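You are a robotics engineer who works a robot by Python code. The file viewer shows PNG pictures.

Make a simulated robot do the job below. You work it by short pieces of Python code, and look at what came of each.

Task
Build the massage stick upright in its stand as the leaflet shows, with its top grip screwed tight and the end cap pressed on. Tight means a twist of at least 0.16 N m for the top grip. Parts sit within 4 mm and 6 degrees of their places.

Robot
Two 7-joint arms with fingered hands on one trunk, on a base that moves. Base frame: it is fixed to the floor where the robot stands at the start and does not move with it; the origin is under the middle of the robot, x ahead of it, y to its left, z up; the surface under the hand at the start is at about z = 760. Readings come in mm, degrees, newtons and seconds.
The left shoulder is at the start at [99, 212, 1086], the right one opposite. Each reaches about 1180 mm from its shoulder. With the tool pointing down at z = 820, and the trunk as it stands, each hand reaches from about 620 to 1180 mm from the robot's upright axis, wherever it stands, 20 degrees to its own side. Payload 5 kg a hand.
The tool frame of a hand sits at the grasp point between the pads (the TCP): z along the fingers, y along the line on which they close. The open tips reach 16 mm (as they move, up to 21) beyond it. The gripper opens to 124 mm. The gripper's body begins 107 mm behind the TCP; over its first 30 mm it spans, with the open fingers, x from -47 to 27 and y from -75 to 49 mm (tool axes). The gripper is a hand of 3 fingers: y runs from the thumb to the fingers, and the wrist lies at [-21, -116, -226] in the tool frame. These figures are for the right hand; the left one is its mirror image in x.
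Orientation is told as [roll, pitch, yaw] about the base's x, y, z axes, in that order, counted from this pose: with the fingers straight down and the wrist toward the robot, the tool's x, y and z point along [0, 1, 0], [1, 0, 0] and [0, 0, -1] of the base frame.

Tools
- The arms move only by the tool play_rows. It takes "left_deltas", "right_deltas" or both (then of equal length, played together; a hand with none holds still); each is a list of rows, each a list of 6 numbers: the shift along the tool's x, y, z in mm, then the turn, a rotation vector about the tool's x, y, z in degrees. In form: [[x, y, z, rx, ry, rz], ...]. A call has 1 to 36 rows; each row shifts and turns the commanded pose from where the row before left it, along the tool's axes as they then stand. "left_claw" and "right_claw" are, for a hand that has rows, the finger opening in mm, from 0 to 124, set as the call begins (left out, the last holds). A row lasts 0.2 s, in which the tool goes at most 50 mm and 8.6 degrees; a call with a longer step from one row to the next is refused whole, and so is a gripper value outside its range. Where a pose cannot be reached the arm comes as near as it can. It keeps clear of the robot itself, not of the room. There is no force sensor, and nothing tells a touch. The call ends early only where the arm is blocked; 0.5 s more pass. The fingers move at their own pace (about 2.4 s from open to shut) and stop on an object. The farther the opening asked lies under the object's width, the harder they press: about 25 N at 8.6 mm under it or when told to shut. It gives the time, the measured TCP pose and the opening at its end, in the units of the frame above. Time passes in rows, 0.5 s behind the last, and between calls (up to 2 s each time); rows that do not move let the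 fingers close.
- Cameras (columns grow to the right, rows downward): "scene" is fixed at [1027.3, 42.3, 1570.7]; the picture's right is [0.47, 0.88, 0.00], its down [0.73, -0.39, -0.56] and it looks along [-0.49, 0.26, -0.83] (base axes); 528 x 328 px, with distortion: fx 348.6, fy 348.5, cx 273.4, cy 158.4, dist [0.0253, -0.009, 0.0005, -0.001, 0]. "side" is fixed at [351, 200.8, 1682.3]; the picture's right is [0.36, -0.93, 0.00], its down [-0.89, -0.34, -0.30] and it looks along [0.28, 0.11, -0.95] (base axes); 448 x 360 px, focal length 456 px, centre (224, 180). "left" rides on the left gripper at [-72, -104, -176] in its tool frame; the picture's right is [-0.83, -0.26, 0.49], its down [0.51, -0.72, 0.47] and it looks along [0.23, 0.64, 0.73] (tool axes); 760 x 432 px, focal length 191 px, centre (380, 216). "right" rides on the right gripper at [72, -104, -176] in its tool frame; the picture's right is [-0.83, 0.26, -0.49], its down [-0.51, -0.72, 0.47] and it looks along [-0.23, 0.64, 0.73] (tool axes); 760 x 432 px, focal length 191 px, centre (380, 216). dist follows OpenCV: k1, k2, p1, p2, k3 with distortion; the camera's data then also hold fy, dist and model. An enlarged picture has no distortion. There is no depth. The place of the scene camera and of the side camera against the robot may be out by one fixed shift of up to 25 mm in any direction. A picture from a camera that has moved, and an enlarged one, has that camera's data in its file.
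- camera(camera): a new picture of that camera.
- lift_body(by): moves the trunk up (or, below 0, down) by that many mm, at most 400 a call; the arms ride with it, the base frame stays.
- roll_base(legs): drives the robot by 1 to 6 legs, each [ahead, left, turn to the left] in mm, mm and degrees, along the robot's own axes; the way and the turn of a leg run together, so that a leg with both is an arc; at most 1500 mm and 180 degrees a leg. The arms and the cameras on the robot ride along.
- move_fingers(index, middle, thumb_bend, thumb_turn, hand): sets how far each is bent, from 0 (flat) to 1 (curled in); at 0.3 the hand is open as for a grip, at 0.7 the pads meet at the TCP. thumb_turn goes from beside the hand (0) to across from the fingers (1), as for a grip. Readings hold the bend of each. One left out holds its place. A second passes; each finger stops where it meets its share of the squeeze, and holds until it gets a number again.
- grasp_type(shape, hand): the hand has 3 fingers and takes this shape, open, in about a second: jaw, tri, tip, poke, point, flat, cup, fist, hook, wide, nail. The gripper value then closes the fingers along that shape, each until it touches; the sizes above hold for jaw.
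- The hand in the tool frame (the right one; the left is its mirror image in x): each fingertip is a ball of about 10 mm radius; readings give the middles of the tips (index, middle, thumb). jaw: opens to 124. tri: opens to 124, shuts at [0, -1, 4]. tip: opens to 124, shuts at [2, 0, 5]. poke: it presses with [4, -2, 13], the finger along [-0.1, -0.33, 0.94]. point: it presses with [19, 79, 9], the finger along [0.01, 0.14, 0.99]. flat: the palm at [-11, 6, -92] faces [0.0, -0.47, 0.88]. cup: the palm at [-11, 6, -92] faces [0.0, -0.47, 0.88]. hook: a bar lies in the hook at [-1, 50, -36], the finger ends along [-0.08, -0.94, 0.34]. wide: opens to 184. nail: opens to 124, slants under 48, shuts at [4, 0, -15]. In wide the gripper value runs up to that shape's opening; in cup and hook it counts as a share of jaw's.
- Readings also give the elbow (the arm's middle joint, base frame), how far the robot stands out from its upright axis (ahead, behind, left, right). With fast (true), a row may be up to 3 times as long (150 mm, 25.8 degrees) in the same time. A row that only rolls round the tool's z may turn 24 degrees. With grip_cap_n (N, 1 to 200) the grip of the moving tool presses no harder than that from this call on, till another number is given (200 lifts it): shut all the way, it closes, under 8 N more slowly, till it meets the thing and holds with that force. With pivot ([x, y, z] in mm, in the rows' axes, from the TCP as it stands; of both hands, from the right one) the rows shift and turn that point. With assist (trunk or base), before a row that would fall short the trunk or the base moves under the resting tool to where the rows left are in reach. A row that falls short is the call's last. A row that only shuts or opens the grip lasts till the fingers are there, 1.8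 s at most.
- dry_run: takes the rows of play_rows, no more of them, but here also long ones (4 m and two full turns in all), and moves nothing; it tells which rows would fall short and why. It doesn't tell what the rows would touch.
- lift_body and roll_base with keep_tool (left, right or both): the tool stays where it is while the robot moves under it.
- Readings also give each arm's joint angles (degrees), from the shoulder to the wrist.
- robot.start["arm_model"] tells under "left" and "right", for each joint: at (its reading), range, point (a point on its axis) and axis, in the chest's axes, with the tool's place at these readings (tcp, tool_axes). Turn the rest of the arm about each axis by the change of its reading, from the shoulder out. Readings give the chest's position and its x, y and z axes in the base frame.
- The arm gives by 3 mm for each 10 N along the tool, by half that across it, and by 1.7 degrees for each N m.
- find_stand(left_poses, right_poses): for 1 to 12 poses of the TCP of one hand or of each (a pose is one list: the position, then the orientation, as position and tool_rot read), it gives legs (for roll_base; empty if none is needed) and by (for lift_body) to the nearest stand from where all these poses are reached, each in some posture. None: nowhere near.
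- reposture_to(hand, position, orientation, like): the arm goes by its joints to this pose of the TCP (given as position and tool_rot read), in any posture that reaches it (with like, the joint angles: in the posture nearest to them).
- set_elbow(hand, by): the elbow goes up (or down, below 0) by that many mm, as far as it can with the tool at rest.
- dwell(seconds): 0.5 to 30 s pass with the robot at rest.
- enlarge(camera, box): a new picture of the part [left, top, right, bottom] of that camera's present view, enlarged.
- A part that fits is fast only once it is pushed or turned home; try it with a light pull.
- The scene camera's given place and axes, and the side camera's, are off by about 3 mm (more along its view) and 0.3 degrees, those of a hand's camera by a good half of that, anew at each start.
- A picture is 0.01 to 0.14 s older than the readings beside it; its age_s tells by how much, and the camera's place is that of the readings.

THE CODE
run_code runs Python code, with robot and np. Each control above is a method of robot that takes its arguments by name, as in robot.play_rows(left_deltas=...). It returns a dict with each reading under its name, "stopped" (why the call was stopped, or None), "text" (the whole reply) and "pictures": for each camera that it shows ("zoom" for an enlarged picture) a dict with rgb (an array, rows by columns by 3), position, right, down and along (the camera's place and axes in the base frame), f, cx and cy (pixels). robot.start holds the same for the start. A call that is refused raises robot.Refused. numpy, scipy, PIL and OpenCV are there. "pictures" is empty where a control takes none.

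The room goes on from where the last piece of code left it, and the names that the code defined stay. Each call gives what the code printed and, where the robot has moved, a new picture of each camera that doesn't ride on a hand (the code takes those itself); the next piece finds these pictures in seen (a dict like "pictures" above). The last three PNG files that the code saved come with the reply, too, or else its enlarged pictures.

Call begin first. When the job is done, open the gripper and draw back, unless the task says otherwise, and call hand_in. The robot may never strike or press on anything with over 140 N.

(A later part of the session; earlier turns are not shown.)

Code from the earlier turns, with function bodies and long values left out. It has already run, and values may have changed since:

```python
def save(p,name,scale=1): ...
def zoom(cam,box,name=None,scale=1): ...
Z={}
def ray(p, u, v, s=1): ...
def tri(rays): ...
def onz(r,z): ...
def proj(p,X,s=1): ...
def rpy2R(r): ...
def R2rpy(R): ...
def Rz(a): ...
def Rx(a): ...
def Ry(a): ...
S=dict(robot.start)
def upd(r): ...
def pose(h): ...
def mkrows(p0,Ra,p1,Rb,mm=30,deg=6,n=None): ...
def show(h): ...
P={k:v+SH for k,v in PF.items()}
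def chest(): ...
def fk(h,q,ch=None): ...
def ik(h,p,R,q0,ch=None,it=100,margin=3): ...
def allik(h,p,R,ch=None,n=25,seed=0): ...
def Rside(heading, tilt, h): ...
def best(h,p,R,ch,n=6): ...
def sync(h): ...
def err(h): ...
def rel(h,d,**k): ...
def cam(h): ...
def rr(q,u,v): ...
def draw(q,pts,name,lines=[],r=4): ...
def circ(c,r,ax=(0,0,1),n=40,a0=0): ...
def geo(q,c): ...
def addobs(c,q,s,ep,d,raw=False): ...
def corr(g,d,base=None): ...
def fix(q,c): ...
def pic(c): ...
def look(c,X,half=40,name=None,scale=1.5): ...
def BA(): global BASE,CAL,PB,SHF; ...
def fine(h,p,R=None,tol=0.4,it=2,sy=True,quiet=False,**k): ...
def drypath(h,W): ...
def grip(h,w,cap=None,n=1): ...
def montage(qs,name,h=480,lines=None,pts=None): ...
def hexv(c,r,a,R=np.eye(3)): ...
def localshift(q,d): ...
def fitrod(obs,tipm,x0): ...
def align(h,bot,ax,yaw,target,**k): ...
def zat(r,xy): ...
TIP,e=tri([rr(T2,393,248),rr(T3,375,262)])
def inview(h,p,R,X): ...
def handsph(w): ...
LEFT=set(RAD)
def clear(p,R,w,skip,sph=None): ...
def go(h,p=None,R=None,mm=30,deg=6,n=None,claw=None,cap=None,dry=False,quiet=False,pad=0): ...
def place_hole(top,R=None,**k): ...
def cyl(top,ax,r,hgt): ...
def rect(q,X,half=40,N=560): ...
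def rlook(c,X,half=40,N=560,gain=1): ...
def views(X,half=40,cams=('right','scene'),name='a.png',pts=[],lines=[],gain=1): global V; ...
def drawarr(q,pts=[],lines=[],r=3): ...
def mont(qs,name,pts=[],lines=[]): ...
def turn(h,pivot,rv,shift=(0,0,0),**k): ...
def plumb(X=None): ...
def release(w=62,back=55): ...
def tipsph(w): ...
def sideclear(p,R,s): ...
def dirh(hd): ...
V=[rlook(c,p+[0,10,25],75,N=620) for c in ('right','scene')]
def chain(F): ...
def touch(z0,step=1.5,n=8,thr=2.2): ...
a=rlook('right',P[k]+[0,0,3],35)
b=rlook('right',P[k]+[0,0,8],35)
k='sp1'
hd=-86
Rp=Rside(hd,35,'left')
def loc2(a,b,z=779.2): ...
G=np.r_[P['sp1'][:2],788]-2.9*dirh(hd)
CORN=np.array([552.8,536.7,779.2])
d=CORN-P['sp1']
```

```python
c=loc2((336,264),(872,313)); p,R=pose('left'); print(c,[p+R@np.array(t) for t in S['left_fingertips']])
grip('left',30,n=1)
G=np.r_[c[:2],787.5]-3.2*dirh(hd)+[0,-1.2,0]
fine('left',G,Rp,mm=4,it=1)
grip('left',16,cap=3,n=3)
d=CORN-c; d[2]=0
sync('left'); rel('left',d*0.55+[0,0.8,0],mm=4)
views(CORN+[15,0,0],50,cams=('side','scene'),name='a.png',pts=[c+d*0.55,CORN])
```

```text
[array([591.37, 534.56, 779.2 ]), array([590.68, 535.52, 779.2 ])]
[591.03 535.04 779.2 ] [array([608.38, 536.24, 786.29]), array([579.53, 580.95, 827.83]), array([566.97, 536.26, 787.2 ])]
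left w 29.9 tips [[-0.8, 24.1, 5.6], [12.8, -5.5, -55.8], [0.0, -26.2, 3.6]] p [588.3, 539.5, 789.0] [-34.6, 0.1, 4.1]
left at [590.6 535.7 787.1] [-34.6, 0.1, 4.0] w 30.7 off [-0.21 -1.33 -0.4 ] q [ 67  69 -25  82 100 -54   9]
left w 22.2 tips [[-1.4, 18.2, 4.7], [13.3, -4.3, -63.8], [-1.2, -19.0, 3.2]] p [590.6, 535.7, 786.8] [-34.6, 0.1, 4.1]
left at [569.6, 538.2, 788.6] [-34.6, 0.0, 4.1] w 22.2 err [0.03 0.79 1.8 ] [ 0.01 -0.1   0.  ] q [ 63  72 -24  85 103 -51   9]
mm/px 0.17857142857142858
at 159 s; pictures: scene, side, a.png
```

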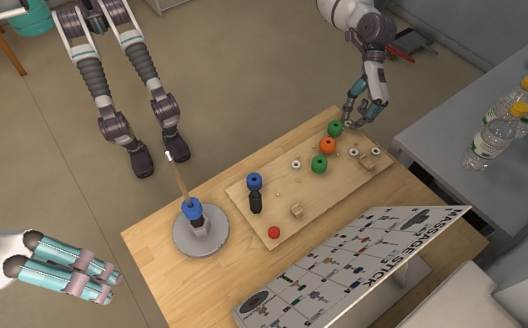

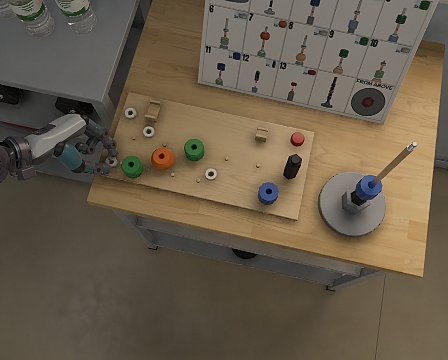

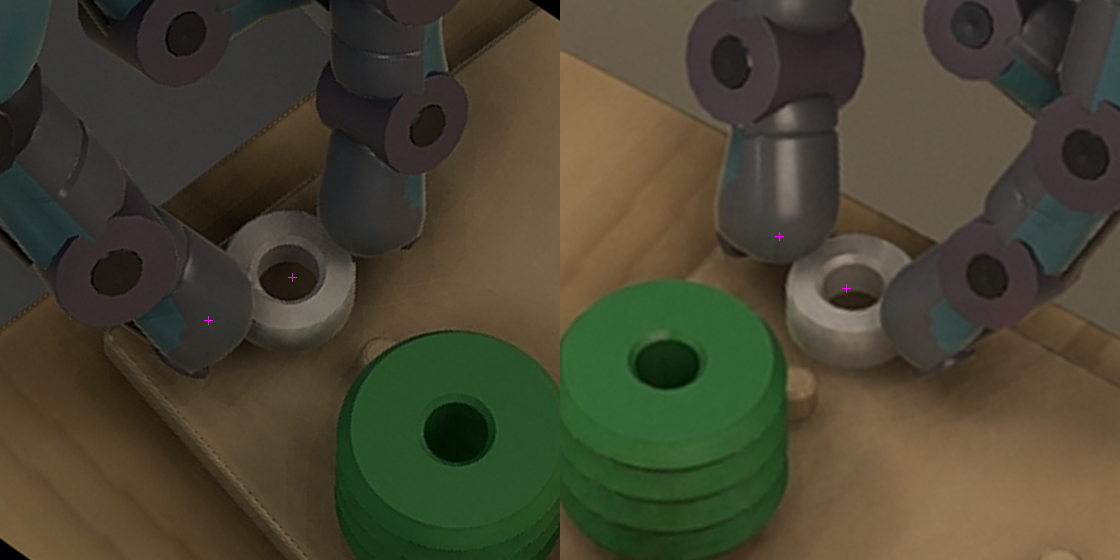

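```python
c=loc2((291,272),(853,285)); d=CORN-c; d[2]=0
rel('left',d,mm=4)
grip('left',34,n=2); sync('left'); rel('left',[0,0,25],mm=10)
hd=-37; Rp=Rside(hd,30,'left')
print(clear(np.r_[CORN[:2],782]-2.5*dirh(hd),Rp,34,'sp1',tipsph(34)))
go('left',np.r_[CORN[:2],812]-2.5*dirh(hd),Rp,mm=10)
views(CORN,45,cams=('side','scene'),name='a.png',pts=[CORN])
Z['a']=look('left',CORN,35,scale=1.2); draw(Z['a'],[CORN],'b.png',[circ(CORN,12)])
```

```text
[array([570.29, 537.01, 779.2 ]), array([570.3 , 537.43, 779.2 ])]
left at [552.0, 538.5, 787.6] [-34.4, -0.1, 4.2] w 22.2 err [-0.08  1.6   0.8 ] [ 0.21 -0.19  0.1 ] q [ 59  74 -22  88 105 -49   9]
left w 31.5 tips [[-1.1, 26.5, 5.4], [12.3, -3.8, -57.6], [-0.3, -27.4, 3.5]] p [552.1, 538.6, 787.3] [-34.6, 0.0, 4.2]
left at [552.4, 539.2, 813.9] [-34.5, 0.0, 4.1] w 31.3 err [0.3 0.6 1.6] [ 0.1   0.01 -0.1 ] q [ 60  75 -22  89 105 -51  10]
(np.float64(15.7), 'greenA')
left at [551.9, 538.0, 811.6] [-30.4, -0.2, 52.5] w 31.2 err [ 1.1 -0.2 -0.4] [-0.08 -0.44 -0.5 ] q [ 57  81 -26 112  44 -57 100]
mm/px 0.16071428571428573
at 165 s; pictures: scene, side, a.png, b.png
```

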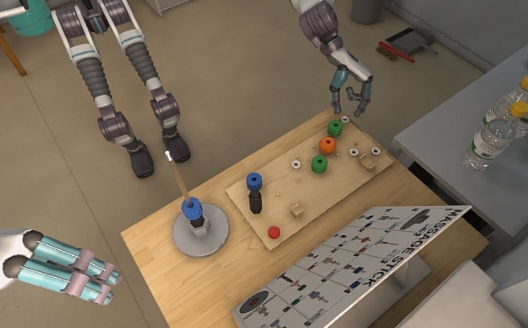

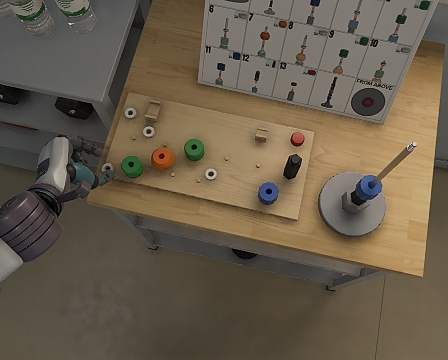

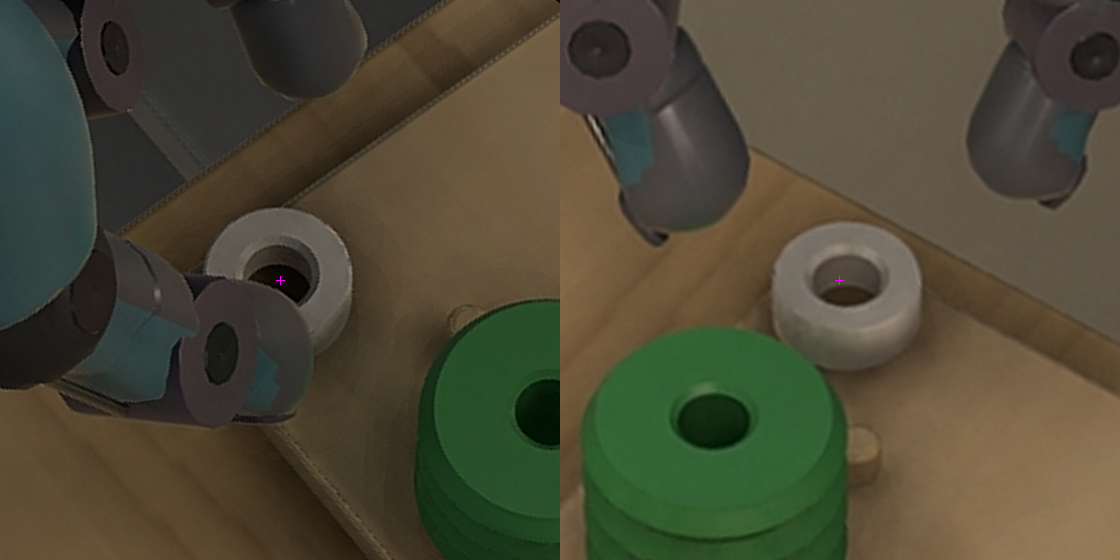

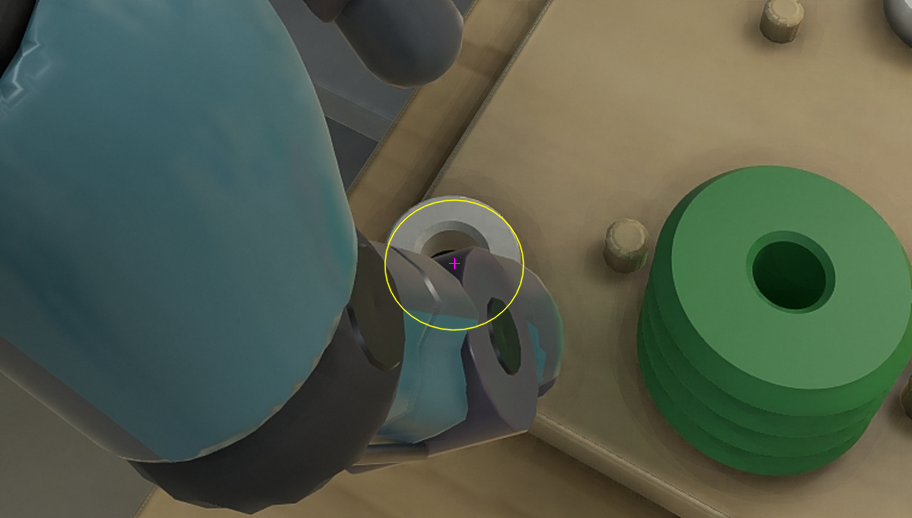

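```python
c=loc2((279,279),(847,278))
G=np.r_[c[:2],782]-2.7*dirh(hd)
fine('left',G,Rp,mm=5,it=1)
a=rlook('scene',c,35); Z['a']=look('left',c,30,'b.png',scale=1.0)
grip('left',0,cap=6,n=4)
b=rlook('scene',c,35)
sync('left'); rel('left',[0,0,10],mm=3); print(S['left_fingertips'])
d=rlook('scene',c,35); mont([a,b,d],'a.png',[c])
```

```text
[array([552.75, 536.93, 779.2 ]), array([553.31, 537.79, 779.2 ])]
left at [548.5 538.2 783.3] [-29.7, 0.1, 52.9] w 31.2 off [-2.37 -0.79  1.3 ] q [ 56  80 -27 111  41 -56 101]
left w 13.9 tips [[-2.0, 18.3, 5.9], [11.9, -4.2, -67.1], [-0.4, -21.2, 4.6]] p [549.2, 540.0, 783.8] [-29.8, -0.2, 53.0]
left at [550.8, 538.3, 792.4] [-29.8, 0.0, 52.9] w 13.6 err [ 1.6 -1.7 -1.4] [-0.16  0.12 -0.1 ] q [ 56  80 -27 111  42 -57 100]
[[-2.0, 18.3, 5.9], [11.5, -4.0, -71.6], [-0.4, -21.2, 4.6]]
at 170 s; pictures: scene, side, b.png, a.png
```

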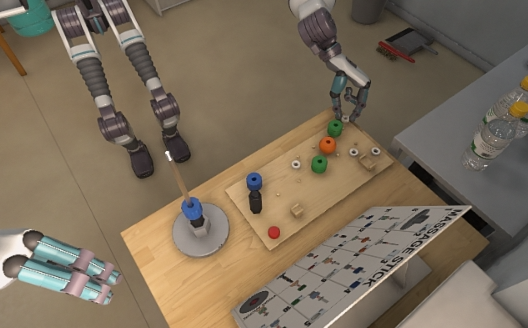

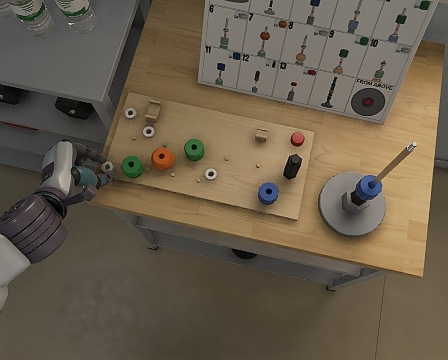

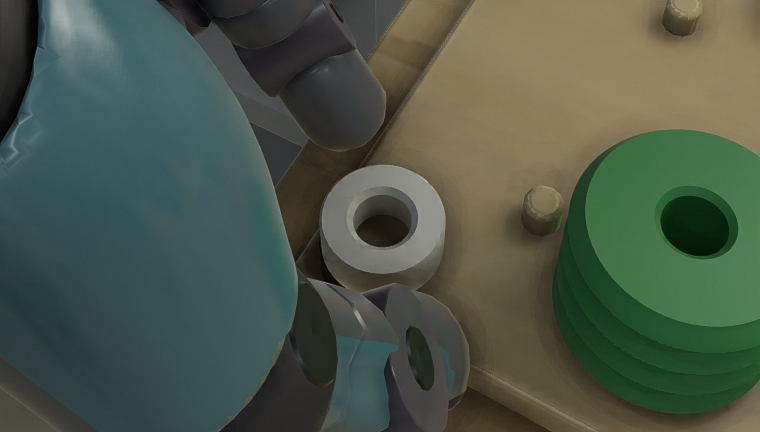

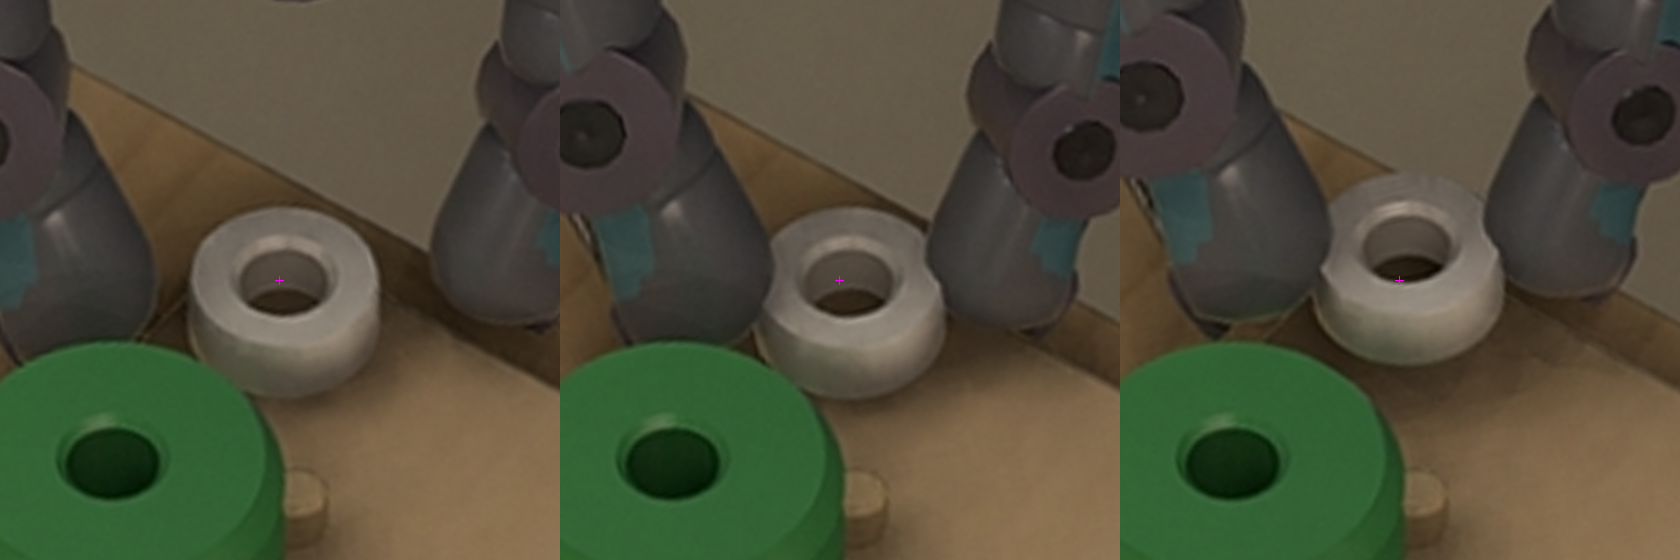

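```python
X=c+[0,0,9]
a=rlook('scene',X,25); a2=rlook('left',X,25)
upd(robot.dwell(seconds=5)); print(S['left_fingertips'],S['left_width'])
b=rlook('scene',X,25); b2=rlook('left',X,25); mont([a,b],'a.png',[X]); mont([a2,b2],'b.png',[X])
```

```text
[[-1.5, 17.7, 6.5], [12.1, -3.4, -71.6], [-0.8, -20.9, 4.1]] 14.2
at 175 s; pictures: scene, side, a.png, b.png
```

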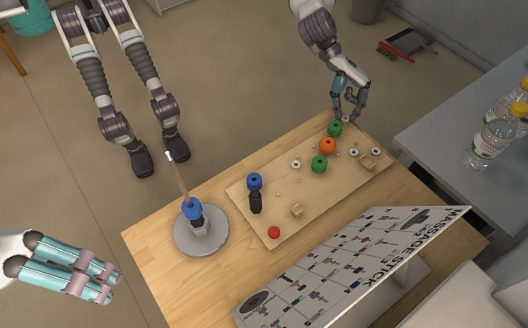

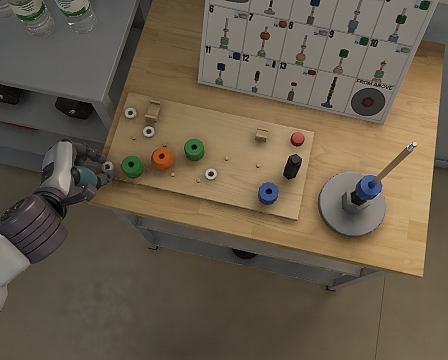

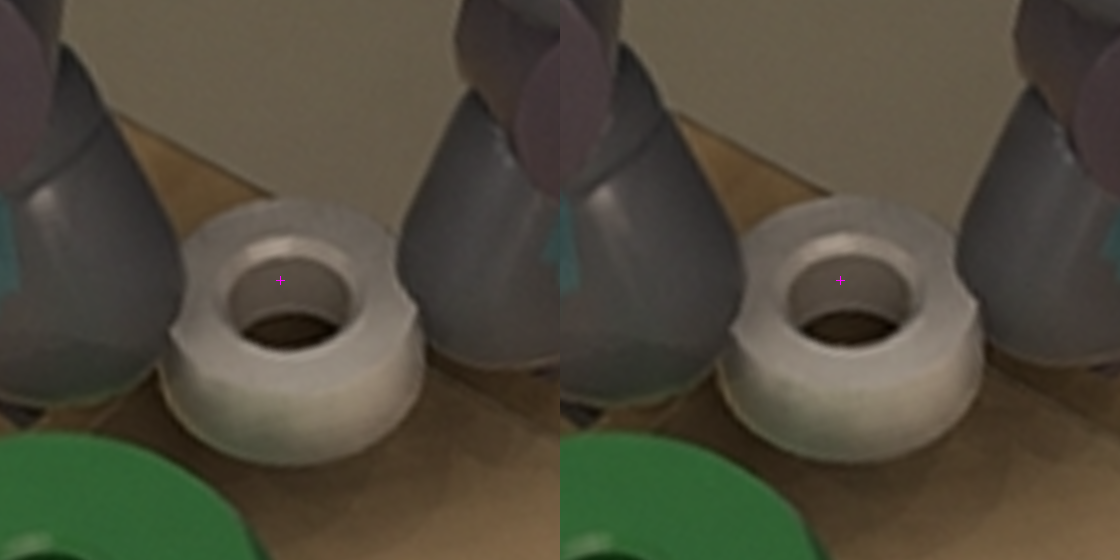

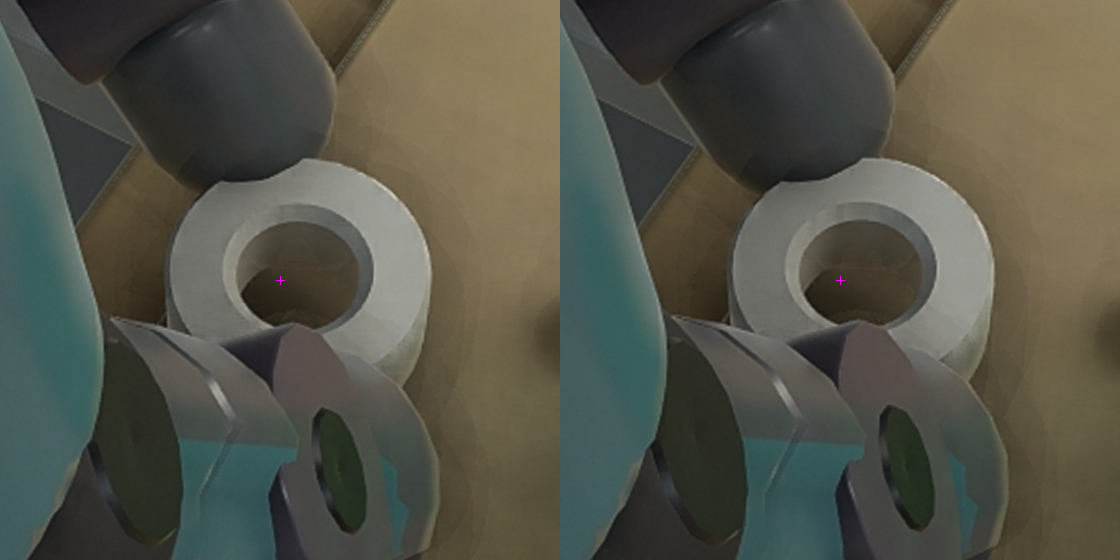

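```python
p,R=pose('left'); Xs,e=tri([rr(b,290,292),rr(b2,300,271)]); hole_t=R.T@(Xs-p); print(Xs,e,hole_t)
hole_t=np.array([-2.0,-1.0,5.0]) if np.linalg.norm(hole_t-[-2,-1,5])>4 else hole_t
sync('left'); rel('left',[0,0,50],mm=12,quiet=True)
Rp=Rside(-60,30,'left')
go('left',[640,420,930],Rp,mm=25,quiet=True); go('left',[660,200,1125],Rp,mm=30,quiet=True)
place_hole(TIP+[0,0,10+8],mm=25,it=1)
views(TIP+[0,0,5],35,pts=[TIP],lines=plumb())
```

```text
[554.82 536.62 788.45] [0.16, 0.16] [-1.77  1.06  5.69]
left at [ 667.5   43.2 1118.3] [-30.0, 0.1, 30.0] w 14.1 off [ 0.36  0.27 -0.64] q [ 114   26  -45   99   43 -102   88]
mm/px 0.125
at 183 s; pictures: scene, side, a.png
```

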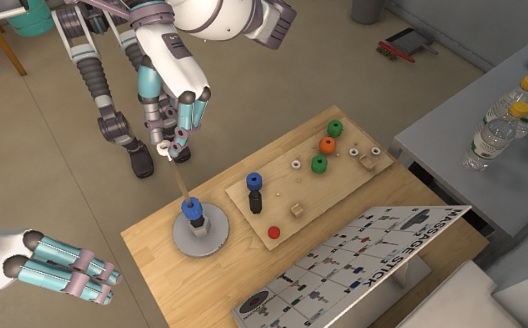

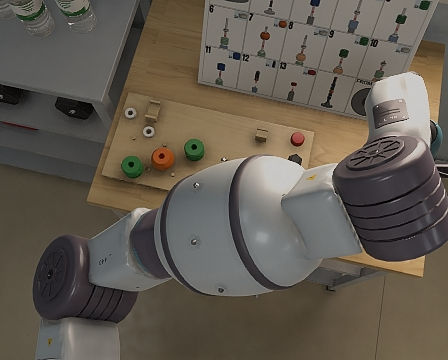

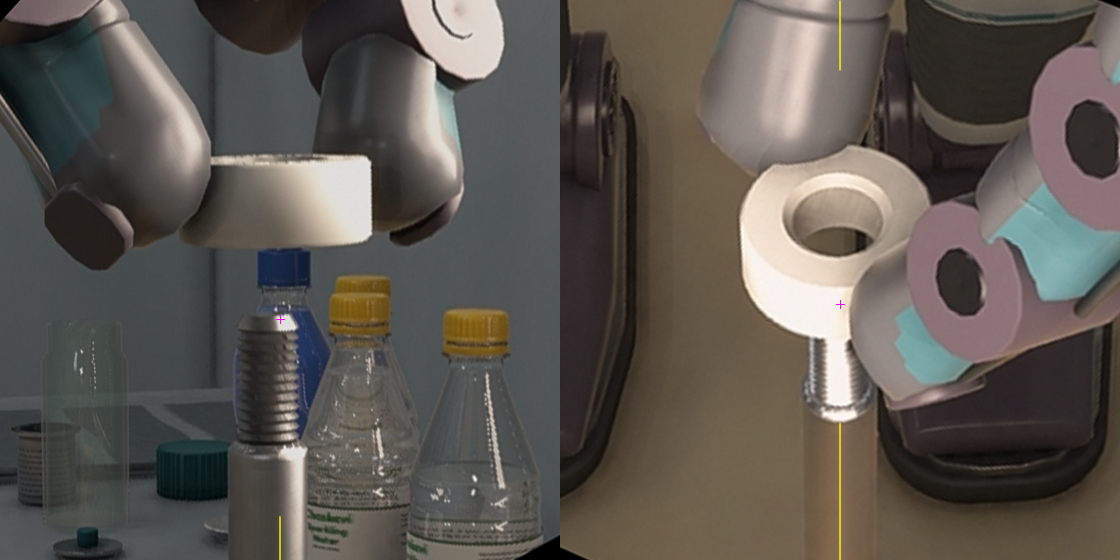

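```python
sync('left'); rel('left',[-1.0,0.5,-6],mm=3,quiet=True); rel('left',[0,0,-10],mm=2.5)
a=rlook('right',TIP,30); b=rlook('scene',TIP,30); mont([a,b],'a.png',[TIP])
```

```text
left at [666.0, 42.7, 1102.6] [-30.1, 0.2, 30.1] w 14.1 err [-0.5 -1.   0.3] [-0.14  0.04  0.1 ] q [ 113   26  -46  101   42 -101   89]
at 186 s; pictures: scene, side, a.png
```

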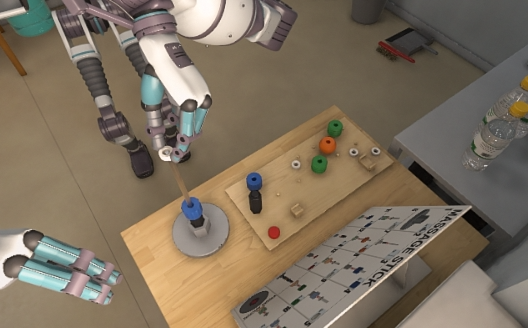

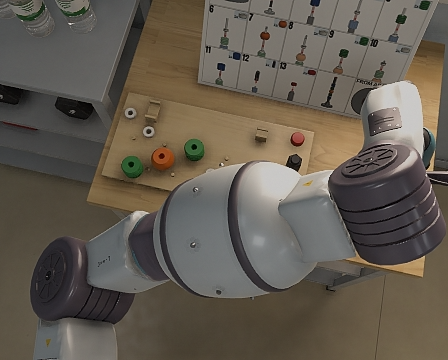

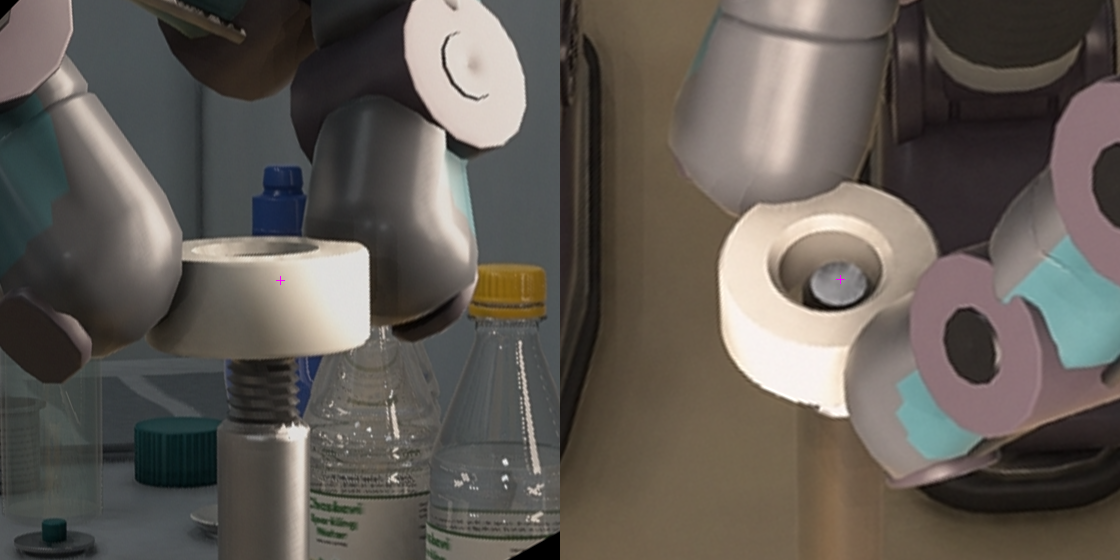

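```python
rel('left',[0.6,1.0,-4],mm=3,quiet=True); rel('left',[0,0,-22],mm=2.5)
a=rlook('right',TIP-[0,0,15],30); b=rlook('scene',TIP-[0,0,15],30); mont([a,b],'a.png',[TIP])
```

```text
left at [668.0, 43.4, 1076.4] [-30.1, 0.2, 30.1] w 14.3 err [ 0.9 -1.3  0.1] [-0.14  0.04  0.1 ] q [ 111   27  -46  102   41 -100   89]
at 188 s; pictures: scene, side, a.png
```

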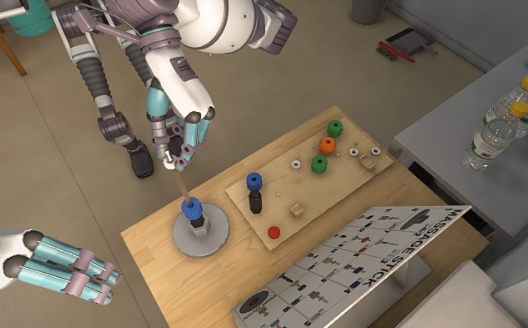

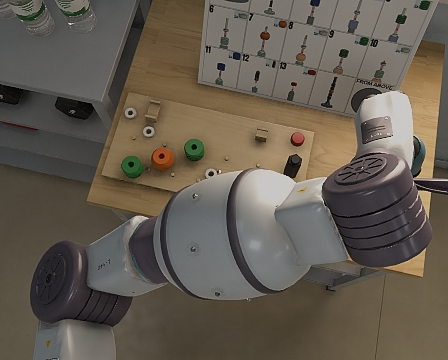

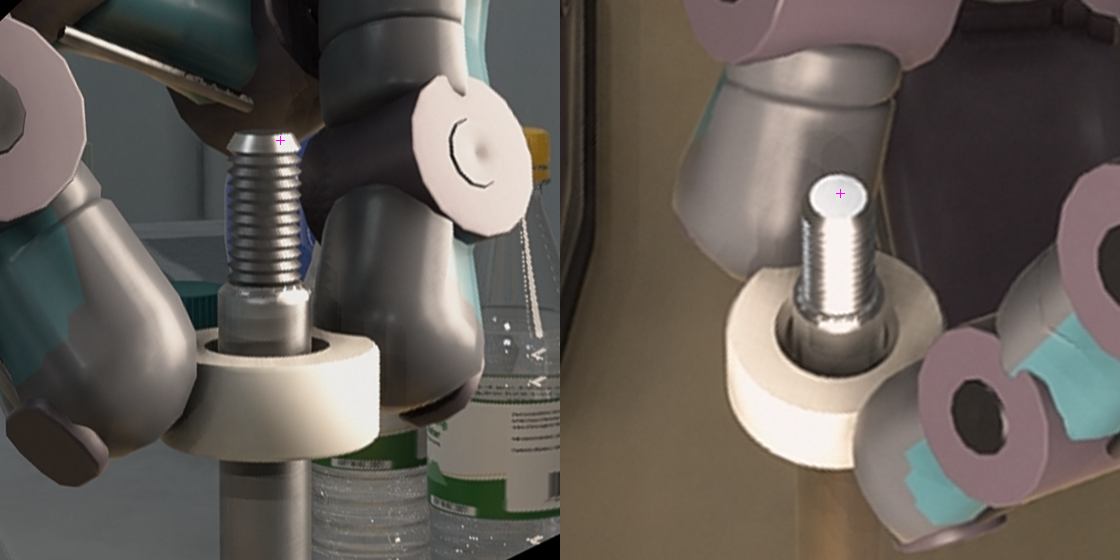

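```python
rel('left',[0,0.3,-85],mm=8)
a=rlook('scene',TIP,42)
rel('left',[0,0,-75],mm=8)
b=rlook('scene',TIP,42); mont([a,b],'a.png',[TIP])
views([670,40,905],35,name='b.png',pts=[[670,40,911.5]])
```

```text
left at [666.1, 45.0, 990.7] [-30.2, 0.2, 30.1] w 14.3 err [-1.   0.  -0.6] [-0.22 -0.01  0.1 ] q [104  29 -48 105  37 -95  91]
left at [666.4, 42.5, 916.2] [-30.1, 0.2, 30.0] w 14.3 err [-0.7 -2.5 -0.1] [-0.14  0.04  0.  ] q [ 98  31 -51 106  33 -90  93]
mm/px 0.125
at 193 s; pictures: scene, side, a.png, b.png
```

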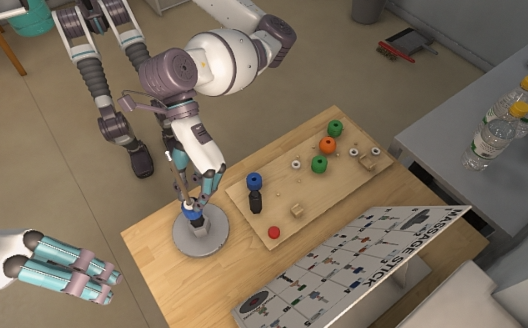

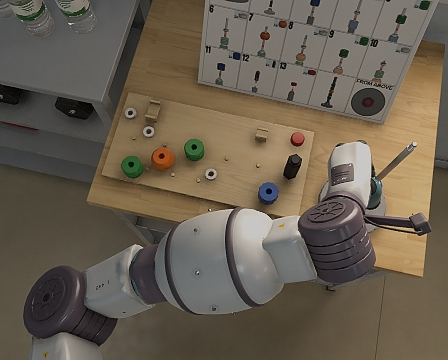

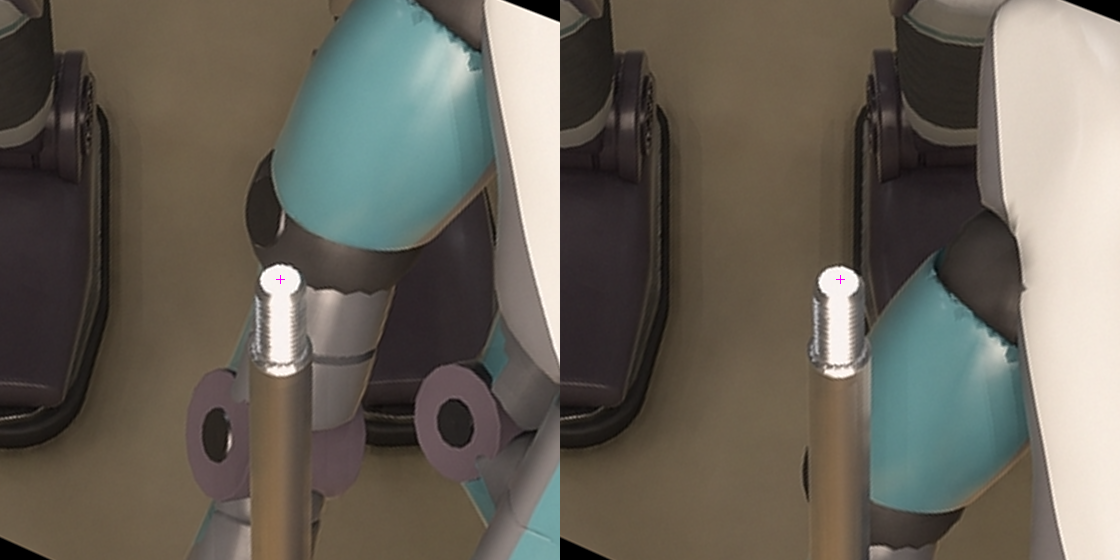

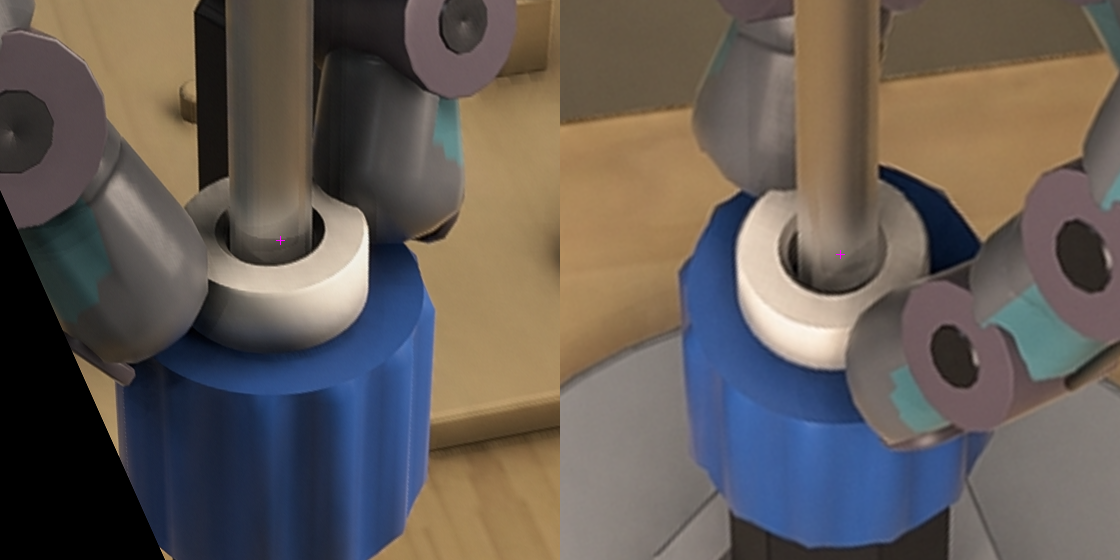

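```python
rel('left',[0,0.5,-1],quiet=True); release(44); rel('left',[0,60,50],quiet=True)
LEFT.discard('sp1')
for k in ['greenB']:
    print(k,[(hd,)+clear(np.r_[P[k][:2],798],Rside(hd,30,'left'),54,k,tipsph(54)) for hd in range(-100,-30,10)])
k='greenB'; hd=-65; Rp=Rside(hd,30,'left'); G=np.r_[P[k][:2],798.5]-3.0*dirh(hd)
go('left',G+[0,0,100],Rp,claw=55,quiet=True)
fine('left',G+[0,0,30],Rp,mm=15,it=1)
Z['a']=look('left',P[k],40,scale=1.2); draw(Z['a'],[P[k]],'a.png',[circ(P[k],6.7)])
views([670,40,905],35,name='b.png',pts=[[670,40,911.5]])
```

```text
left w 46.0 tips [[-1.2, 32.3, 5.2], [12.8, -5.3, -58.1], [-0.6, -33.0, 2.9]] p [665.3, 43.6, 913.9] [-30.1, 0.2, 30.1]
greenB [(-100, np.float64(6.1), 'orange'), (-90, np.float64(13.0), 'orange'), (-80, np.float64(20.5), 'orange'), (-70, np.float64(17.4), 'sp4'), (-60, np.float64(12.7), 'sp4'), (-50, np.float64(9.4), 'sp4'), (-40, np.float64(7.9), 'sp4')]
left at [654.4 384.  828.7] [-29.7, -0.4, 25.2] w 54.0 off [ 0.19 -1.19  0.2 ] q [ 79  60 -36 100  55 -60  65]
mm/px 0.125
at 203 s; pictures: scene, side, a.png, b.png
```

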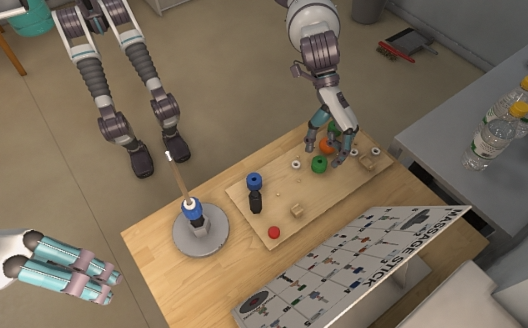

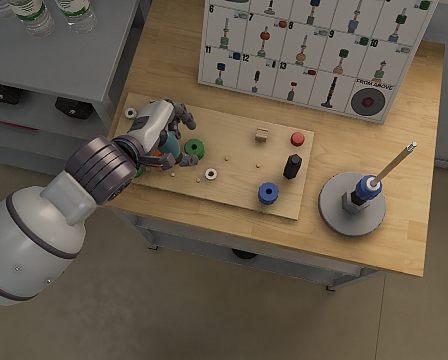

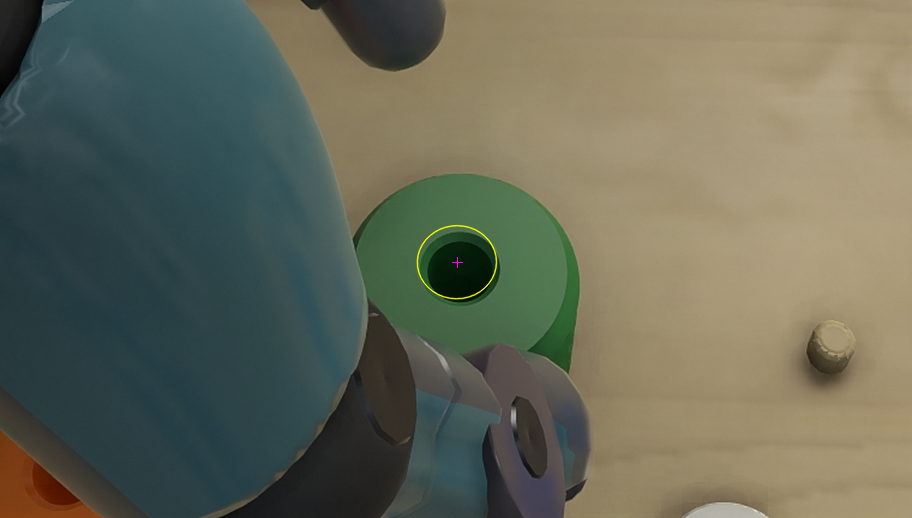

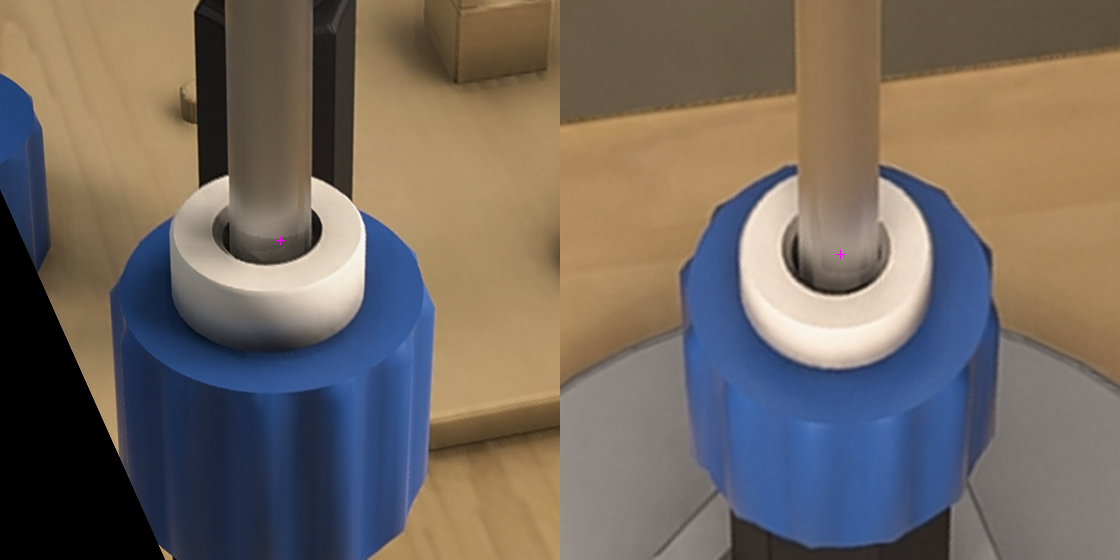

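```python
def pick_roller(k,c,hd,z,cap=9):
    global Rp,hole_t
    G=np.r_[c[:2],z]-3.0*dirh(hd)
    fine('left',G,Rp,mm=8,it=1)
    grip('left',0,cap=cap,n=4)
    p,R=pose('left'); hole_t=R.T@(np.r_[c[:2],804]-p)
    a=rlook('left',P[k],35)
    sync('left'); rel('left',[0,0,25],mm=6); print(S['left_fingertips'])
    b=rlook('left',P[k]+[0,0,25],35); mont([a,b],'b.png')
    LEFT.discard(k)
def carry(hgt,gap=9):
    global Rp
    rel('left',[0,0,45],mm=15,quiet=True); Rp=Rside(-60,30,'left')
    go('left',[660,200,TIP[2]+hgt+15],Rp,mm=30,quiet=True)
    place_hole(TIP+[0,0,hgt+gap],mm=25,it=1)
    views(TIP+[0,0,hgt/2],40,pts=[TIP],lines=plumb())
c=(onz(rr(Z['a'],460,268),804)+P[k])/2
pick_roller('greenB',c,hd,799)
carry(35)
```

```text
left at [653.4 386.3 799.2] [-30.4, -0.1, 25.1] w 54.0 off [-0.28  1.47  0.2 ] q [ 76  60 -36 100  54 -57  65]
left w 33.5 tips [[-2.0, 24.8, 4.6], [12.7, -4.6, -66.1], [-0.6, -29.1, 2.4]] p [653.5, 386.4, 798.7] [-30.3, -0.1, 25.1]
left at [652.8, 386.7, 823.7] [-30.3, -0.1, 25.1] w 33.2 err [-0.7  0.3  0. ] [0. 0. 0.] q [ 79  61 -36 100  55 -59  65]
[[-2.0, 24.8, 4.6], [11.3, -2.1, -70.9], [-0.6, -29.1, 2.4]]
left at [ 668.    46.  1136.4] [-29.8, 0.0, 30.0] w 34.0 off [-0.42  2.16  0.78] q [ 118   27  -47   98   46 -101   89]
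mm/px 0.14285714285714285
at 217 s; pictures: scene, side, b.png, a.png
```

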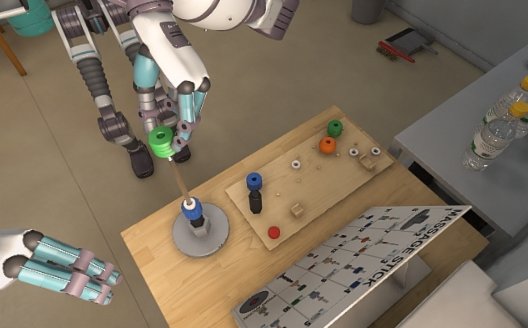

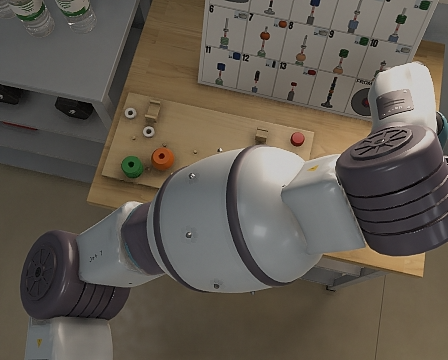

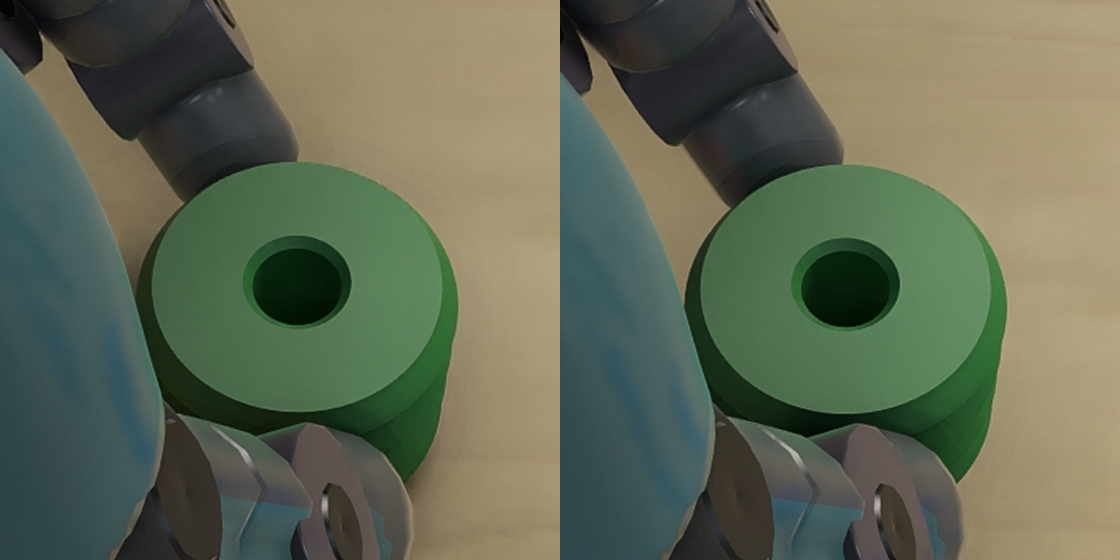

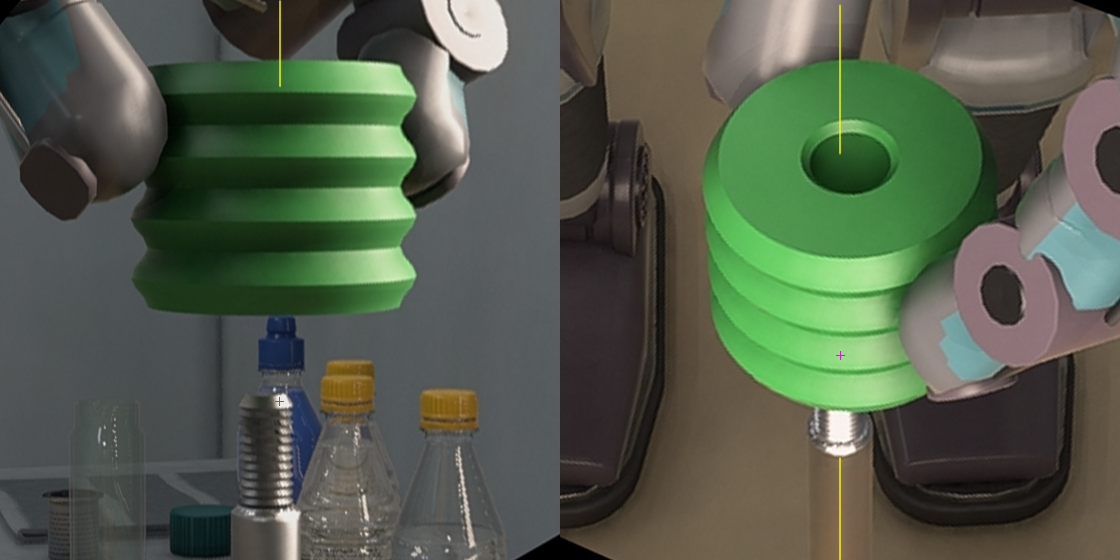

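```python
sync('left'); rel('left',[-1.1,-1.6,-8],mm=4,quiet=True); rel('left',[0,0,-11],mm=3)
views(TIP+[0,0,5],40,pts=[TIP],lines=plumb())
```

```text
left at [665.9, 43.0, 1117.6] [-30.0, 0.0, 29.9] w 34.0 err [-1.  -1.4  0.2] [-0.17 -0.1  -0.1 ] q [ 116   27  -48  100   45 -100   90]
mm/px 0.14285714285714285
at 219 s; pictures: scene, side, a.png
```

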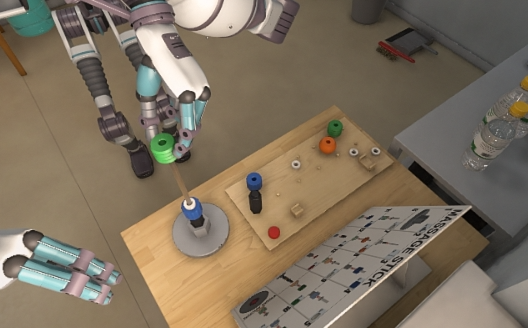

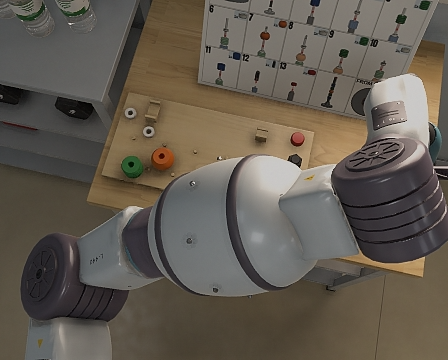

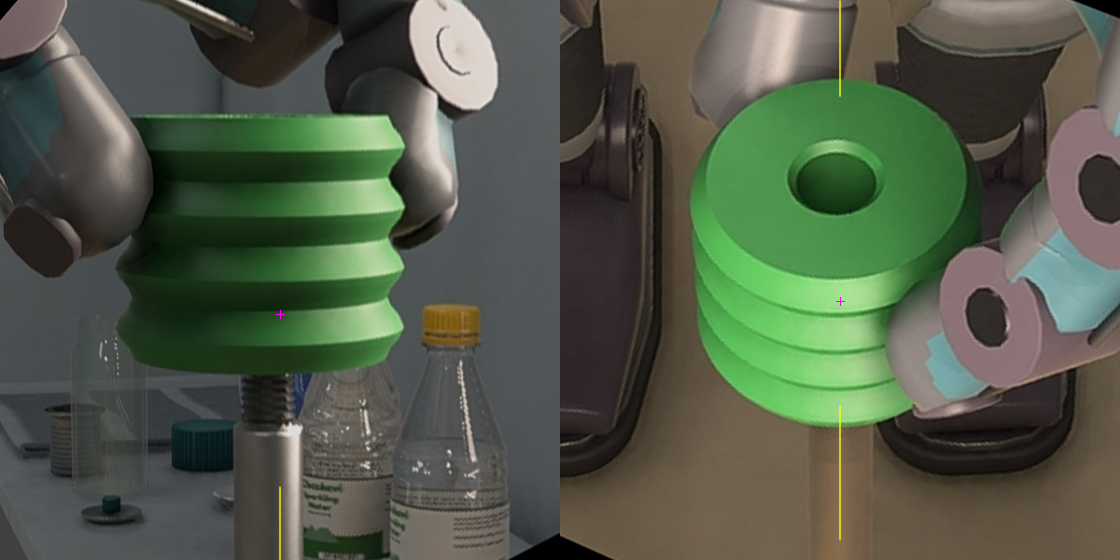

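```python
rel('left',[0.8,0.5,-5],mm=3,quiet=True); rel('left',[0,0,-40],mm=3.5)
a=rlook('right',TIP-[0,0,20],42); b=rlook('scene',TIP-[0,0,20],42); mont([a,b],'a.png',[TIP])
```

```text
left at [665.3, 44.1, 1073.1] [-29.9, 0.0, 30.4] w 34.0 err [-2.4 -0.8  0.7] [-0.09 -0.05  0.4 ] q [112  28 -49 102  43 -98  91]
at 222 s; pictures: scene, side, a.png
```

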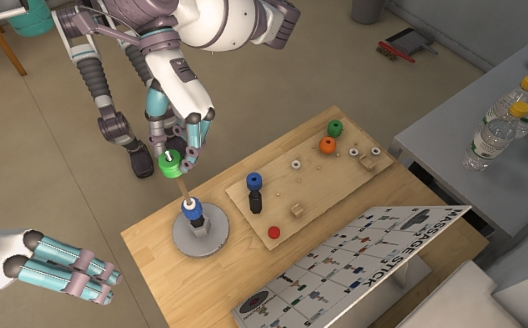

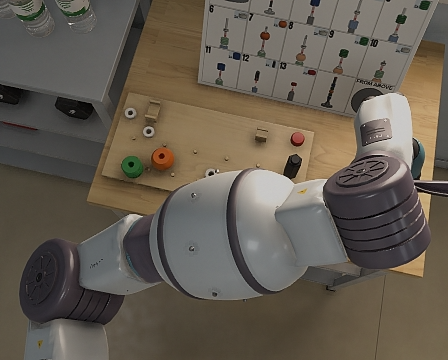

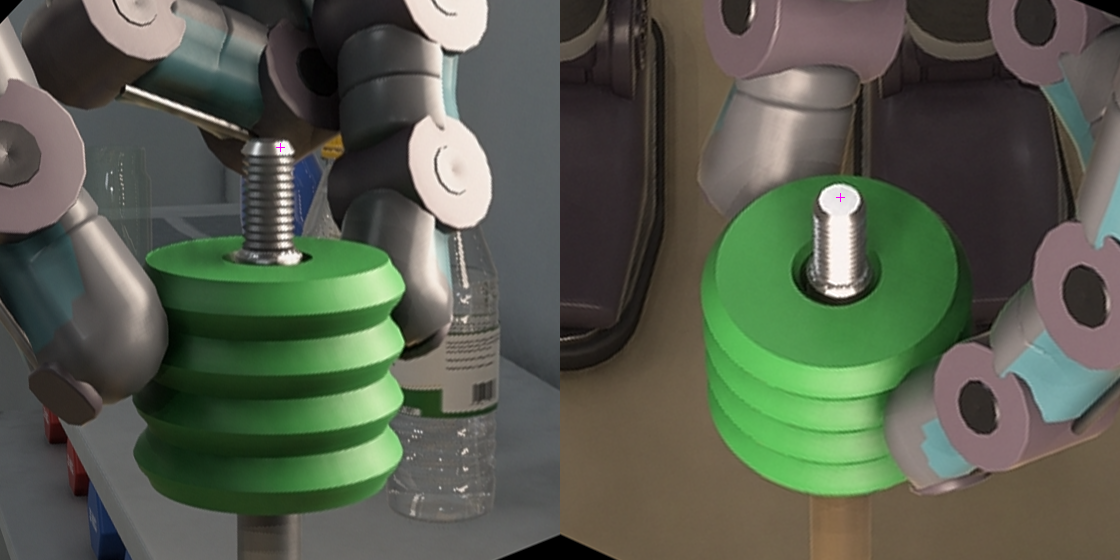

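```python
rel('left',[0.8,0,-131],mm=8); release(58); rel('left',[0,60,40],quiet=True)
views([670,40,925],45,name='a.png',pts=[[670,40,947.5]])
k='sp4'; hd=-82; Rp=Rside(hd,30,'left')
G=np.r_[P[k][:2],787.5]-2.9*dirh(hd); print(clear(G,Rp,34,k,tipsph(34)))
go('left',G+[0,0,110],Rp,claw=34,quiet=True)
fine('left',G+[0,0,14],Rp,mm=15,it=1)
views(P[k],45,cams=('side','scene'),name='b.png',pts=[P[k]])
```

```text
left at [666.4, 43.2, 940.9] [-29.9, 0.1, 30.4] w 34.0 err [-2.1 -1.7 -0.5] [-0.14  0.04  0.4 ] q [102  31 -52 106  36 -90  94]
left w 57.7 tips [[0.3, 38.5, 4.8], [13.3, -4.4, -56.9], [0.1, -39.9, 4.4]] p [666.4, 43.2, 941.3] [-29.9, 0.0, 30.4]
mm/px 0.16071428571428573
(np.float64(12.0), 'peg')
left at [621.2 333.1 801.7] [-30.1, 0.2, 8.1] w 32.6 off [ 0.22 -1.65  0.2 ] q [ 78  61 -39 101  69 -54  46]
mm/px 0.16071428571428573
at 235 s; pictures: scene, side, a.png, b.png
```

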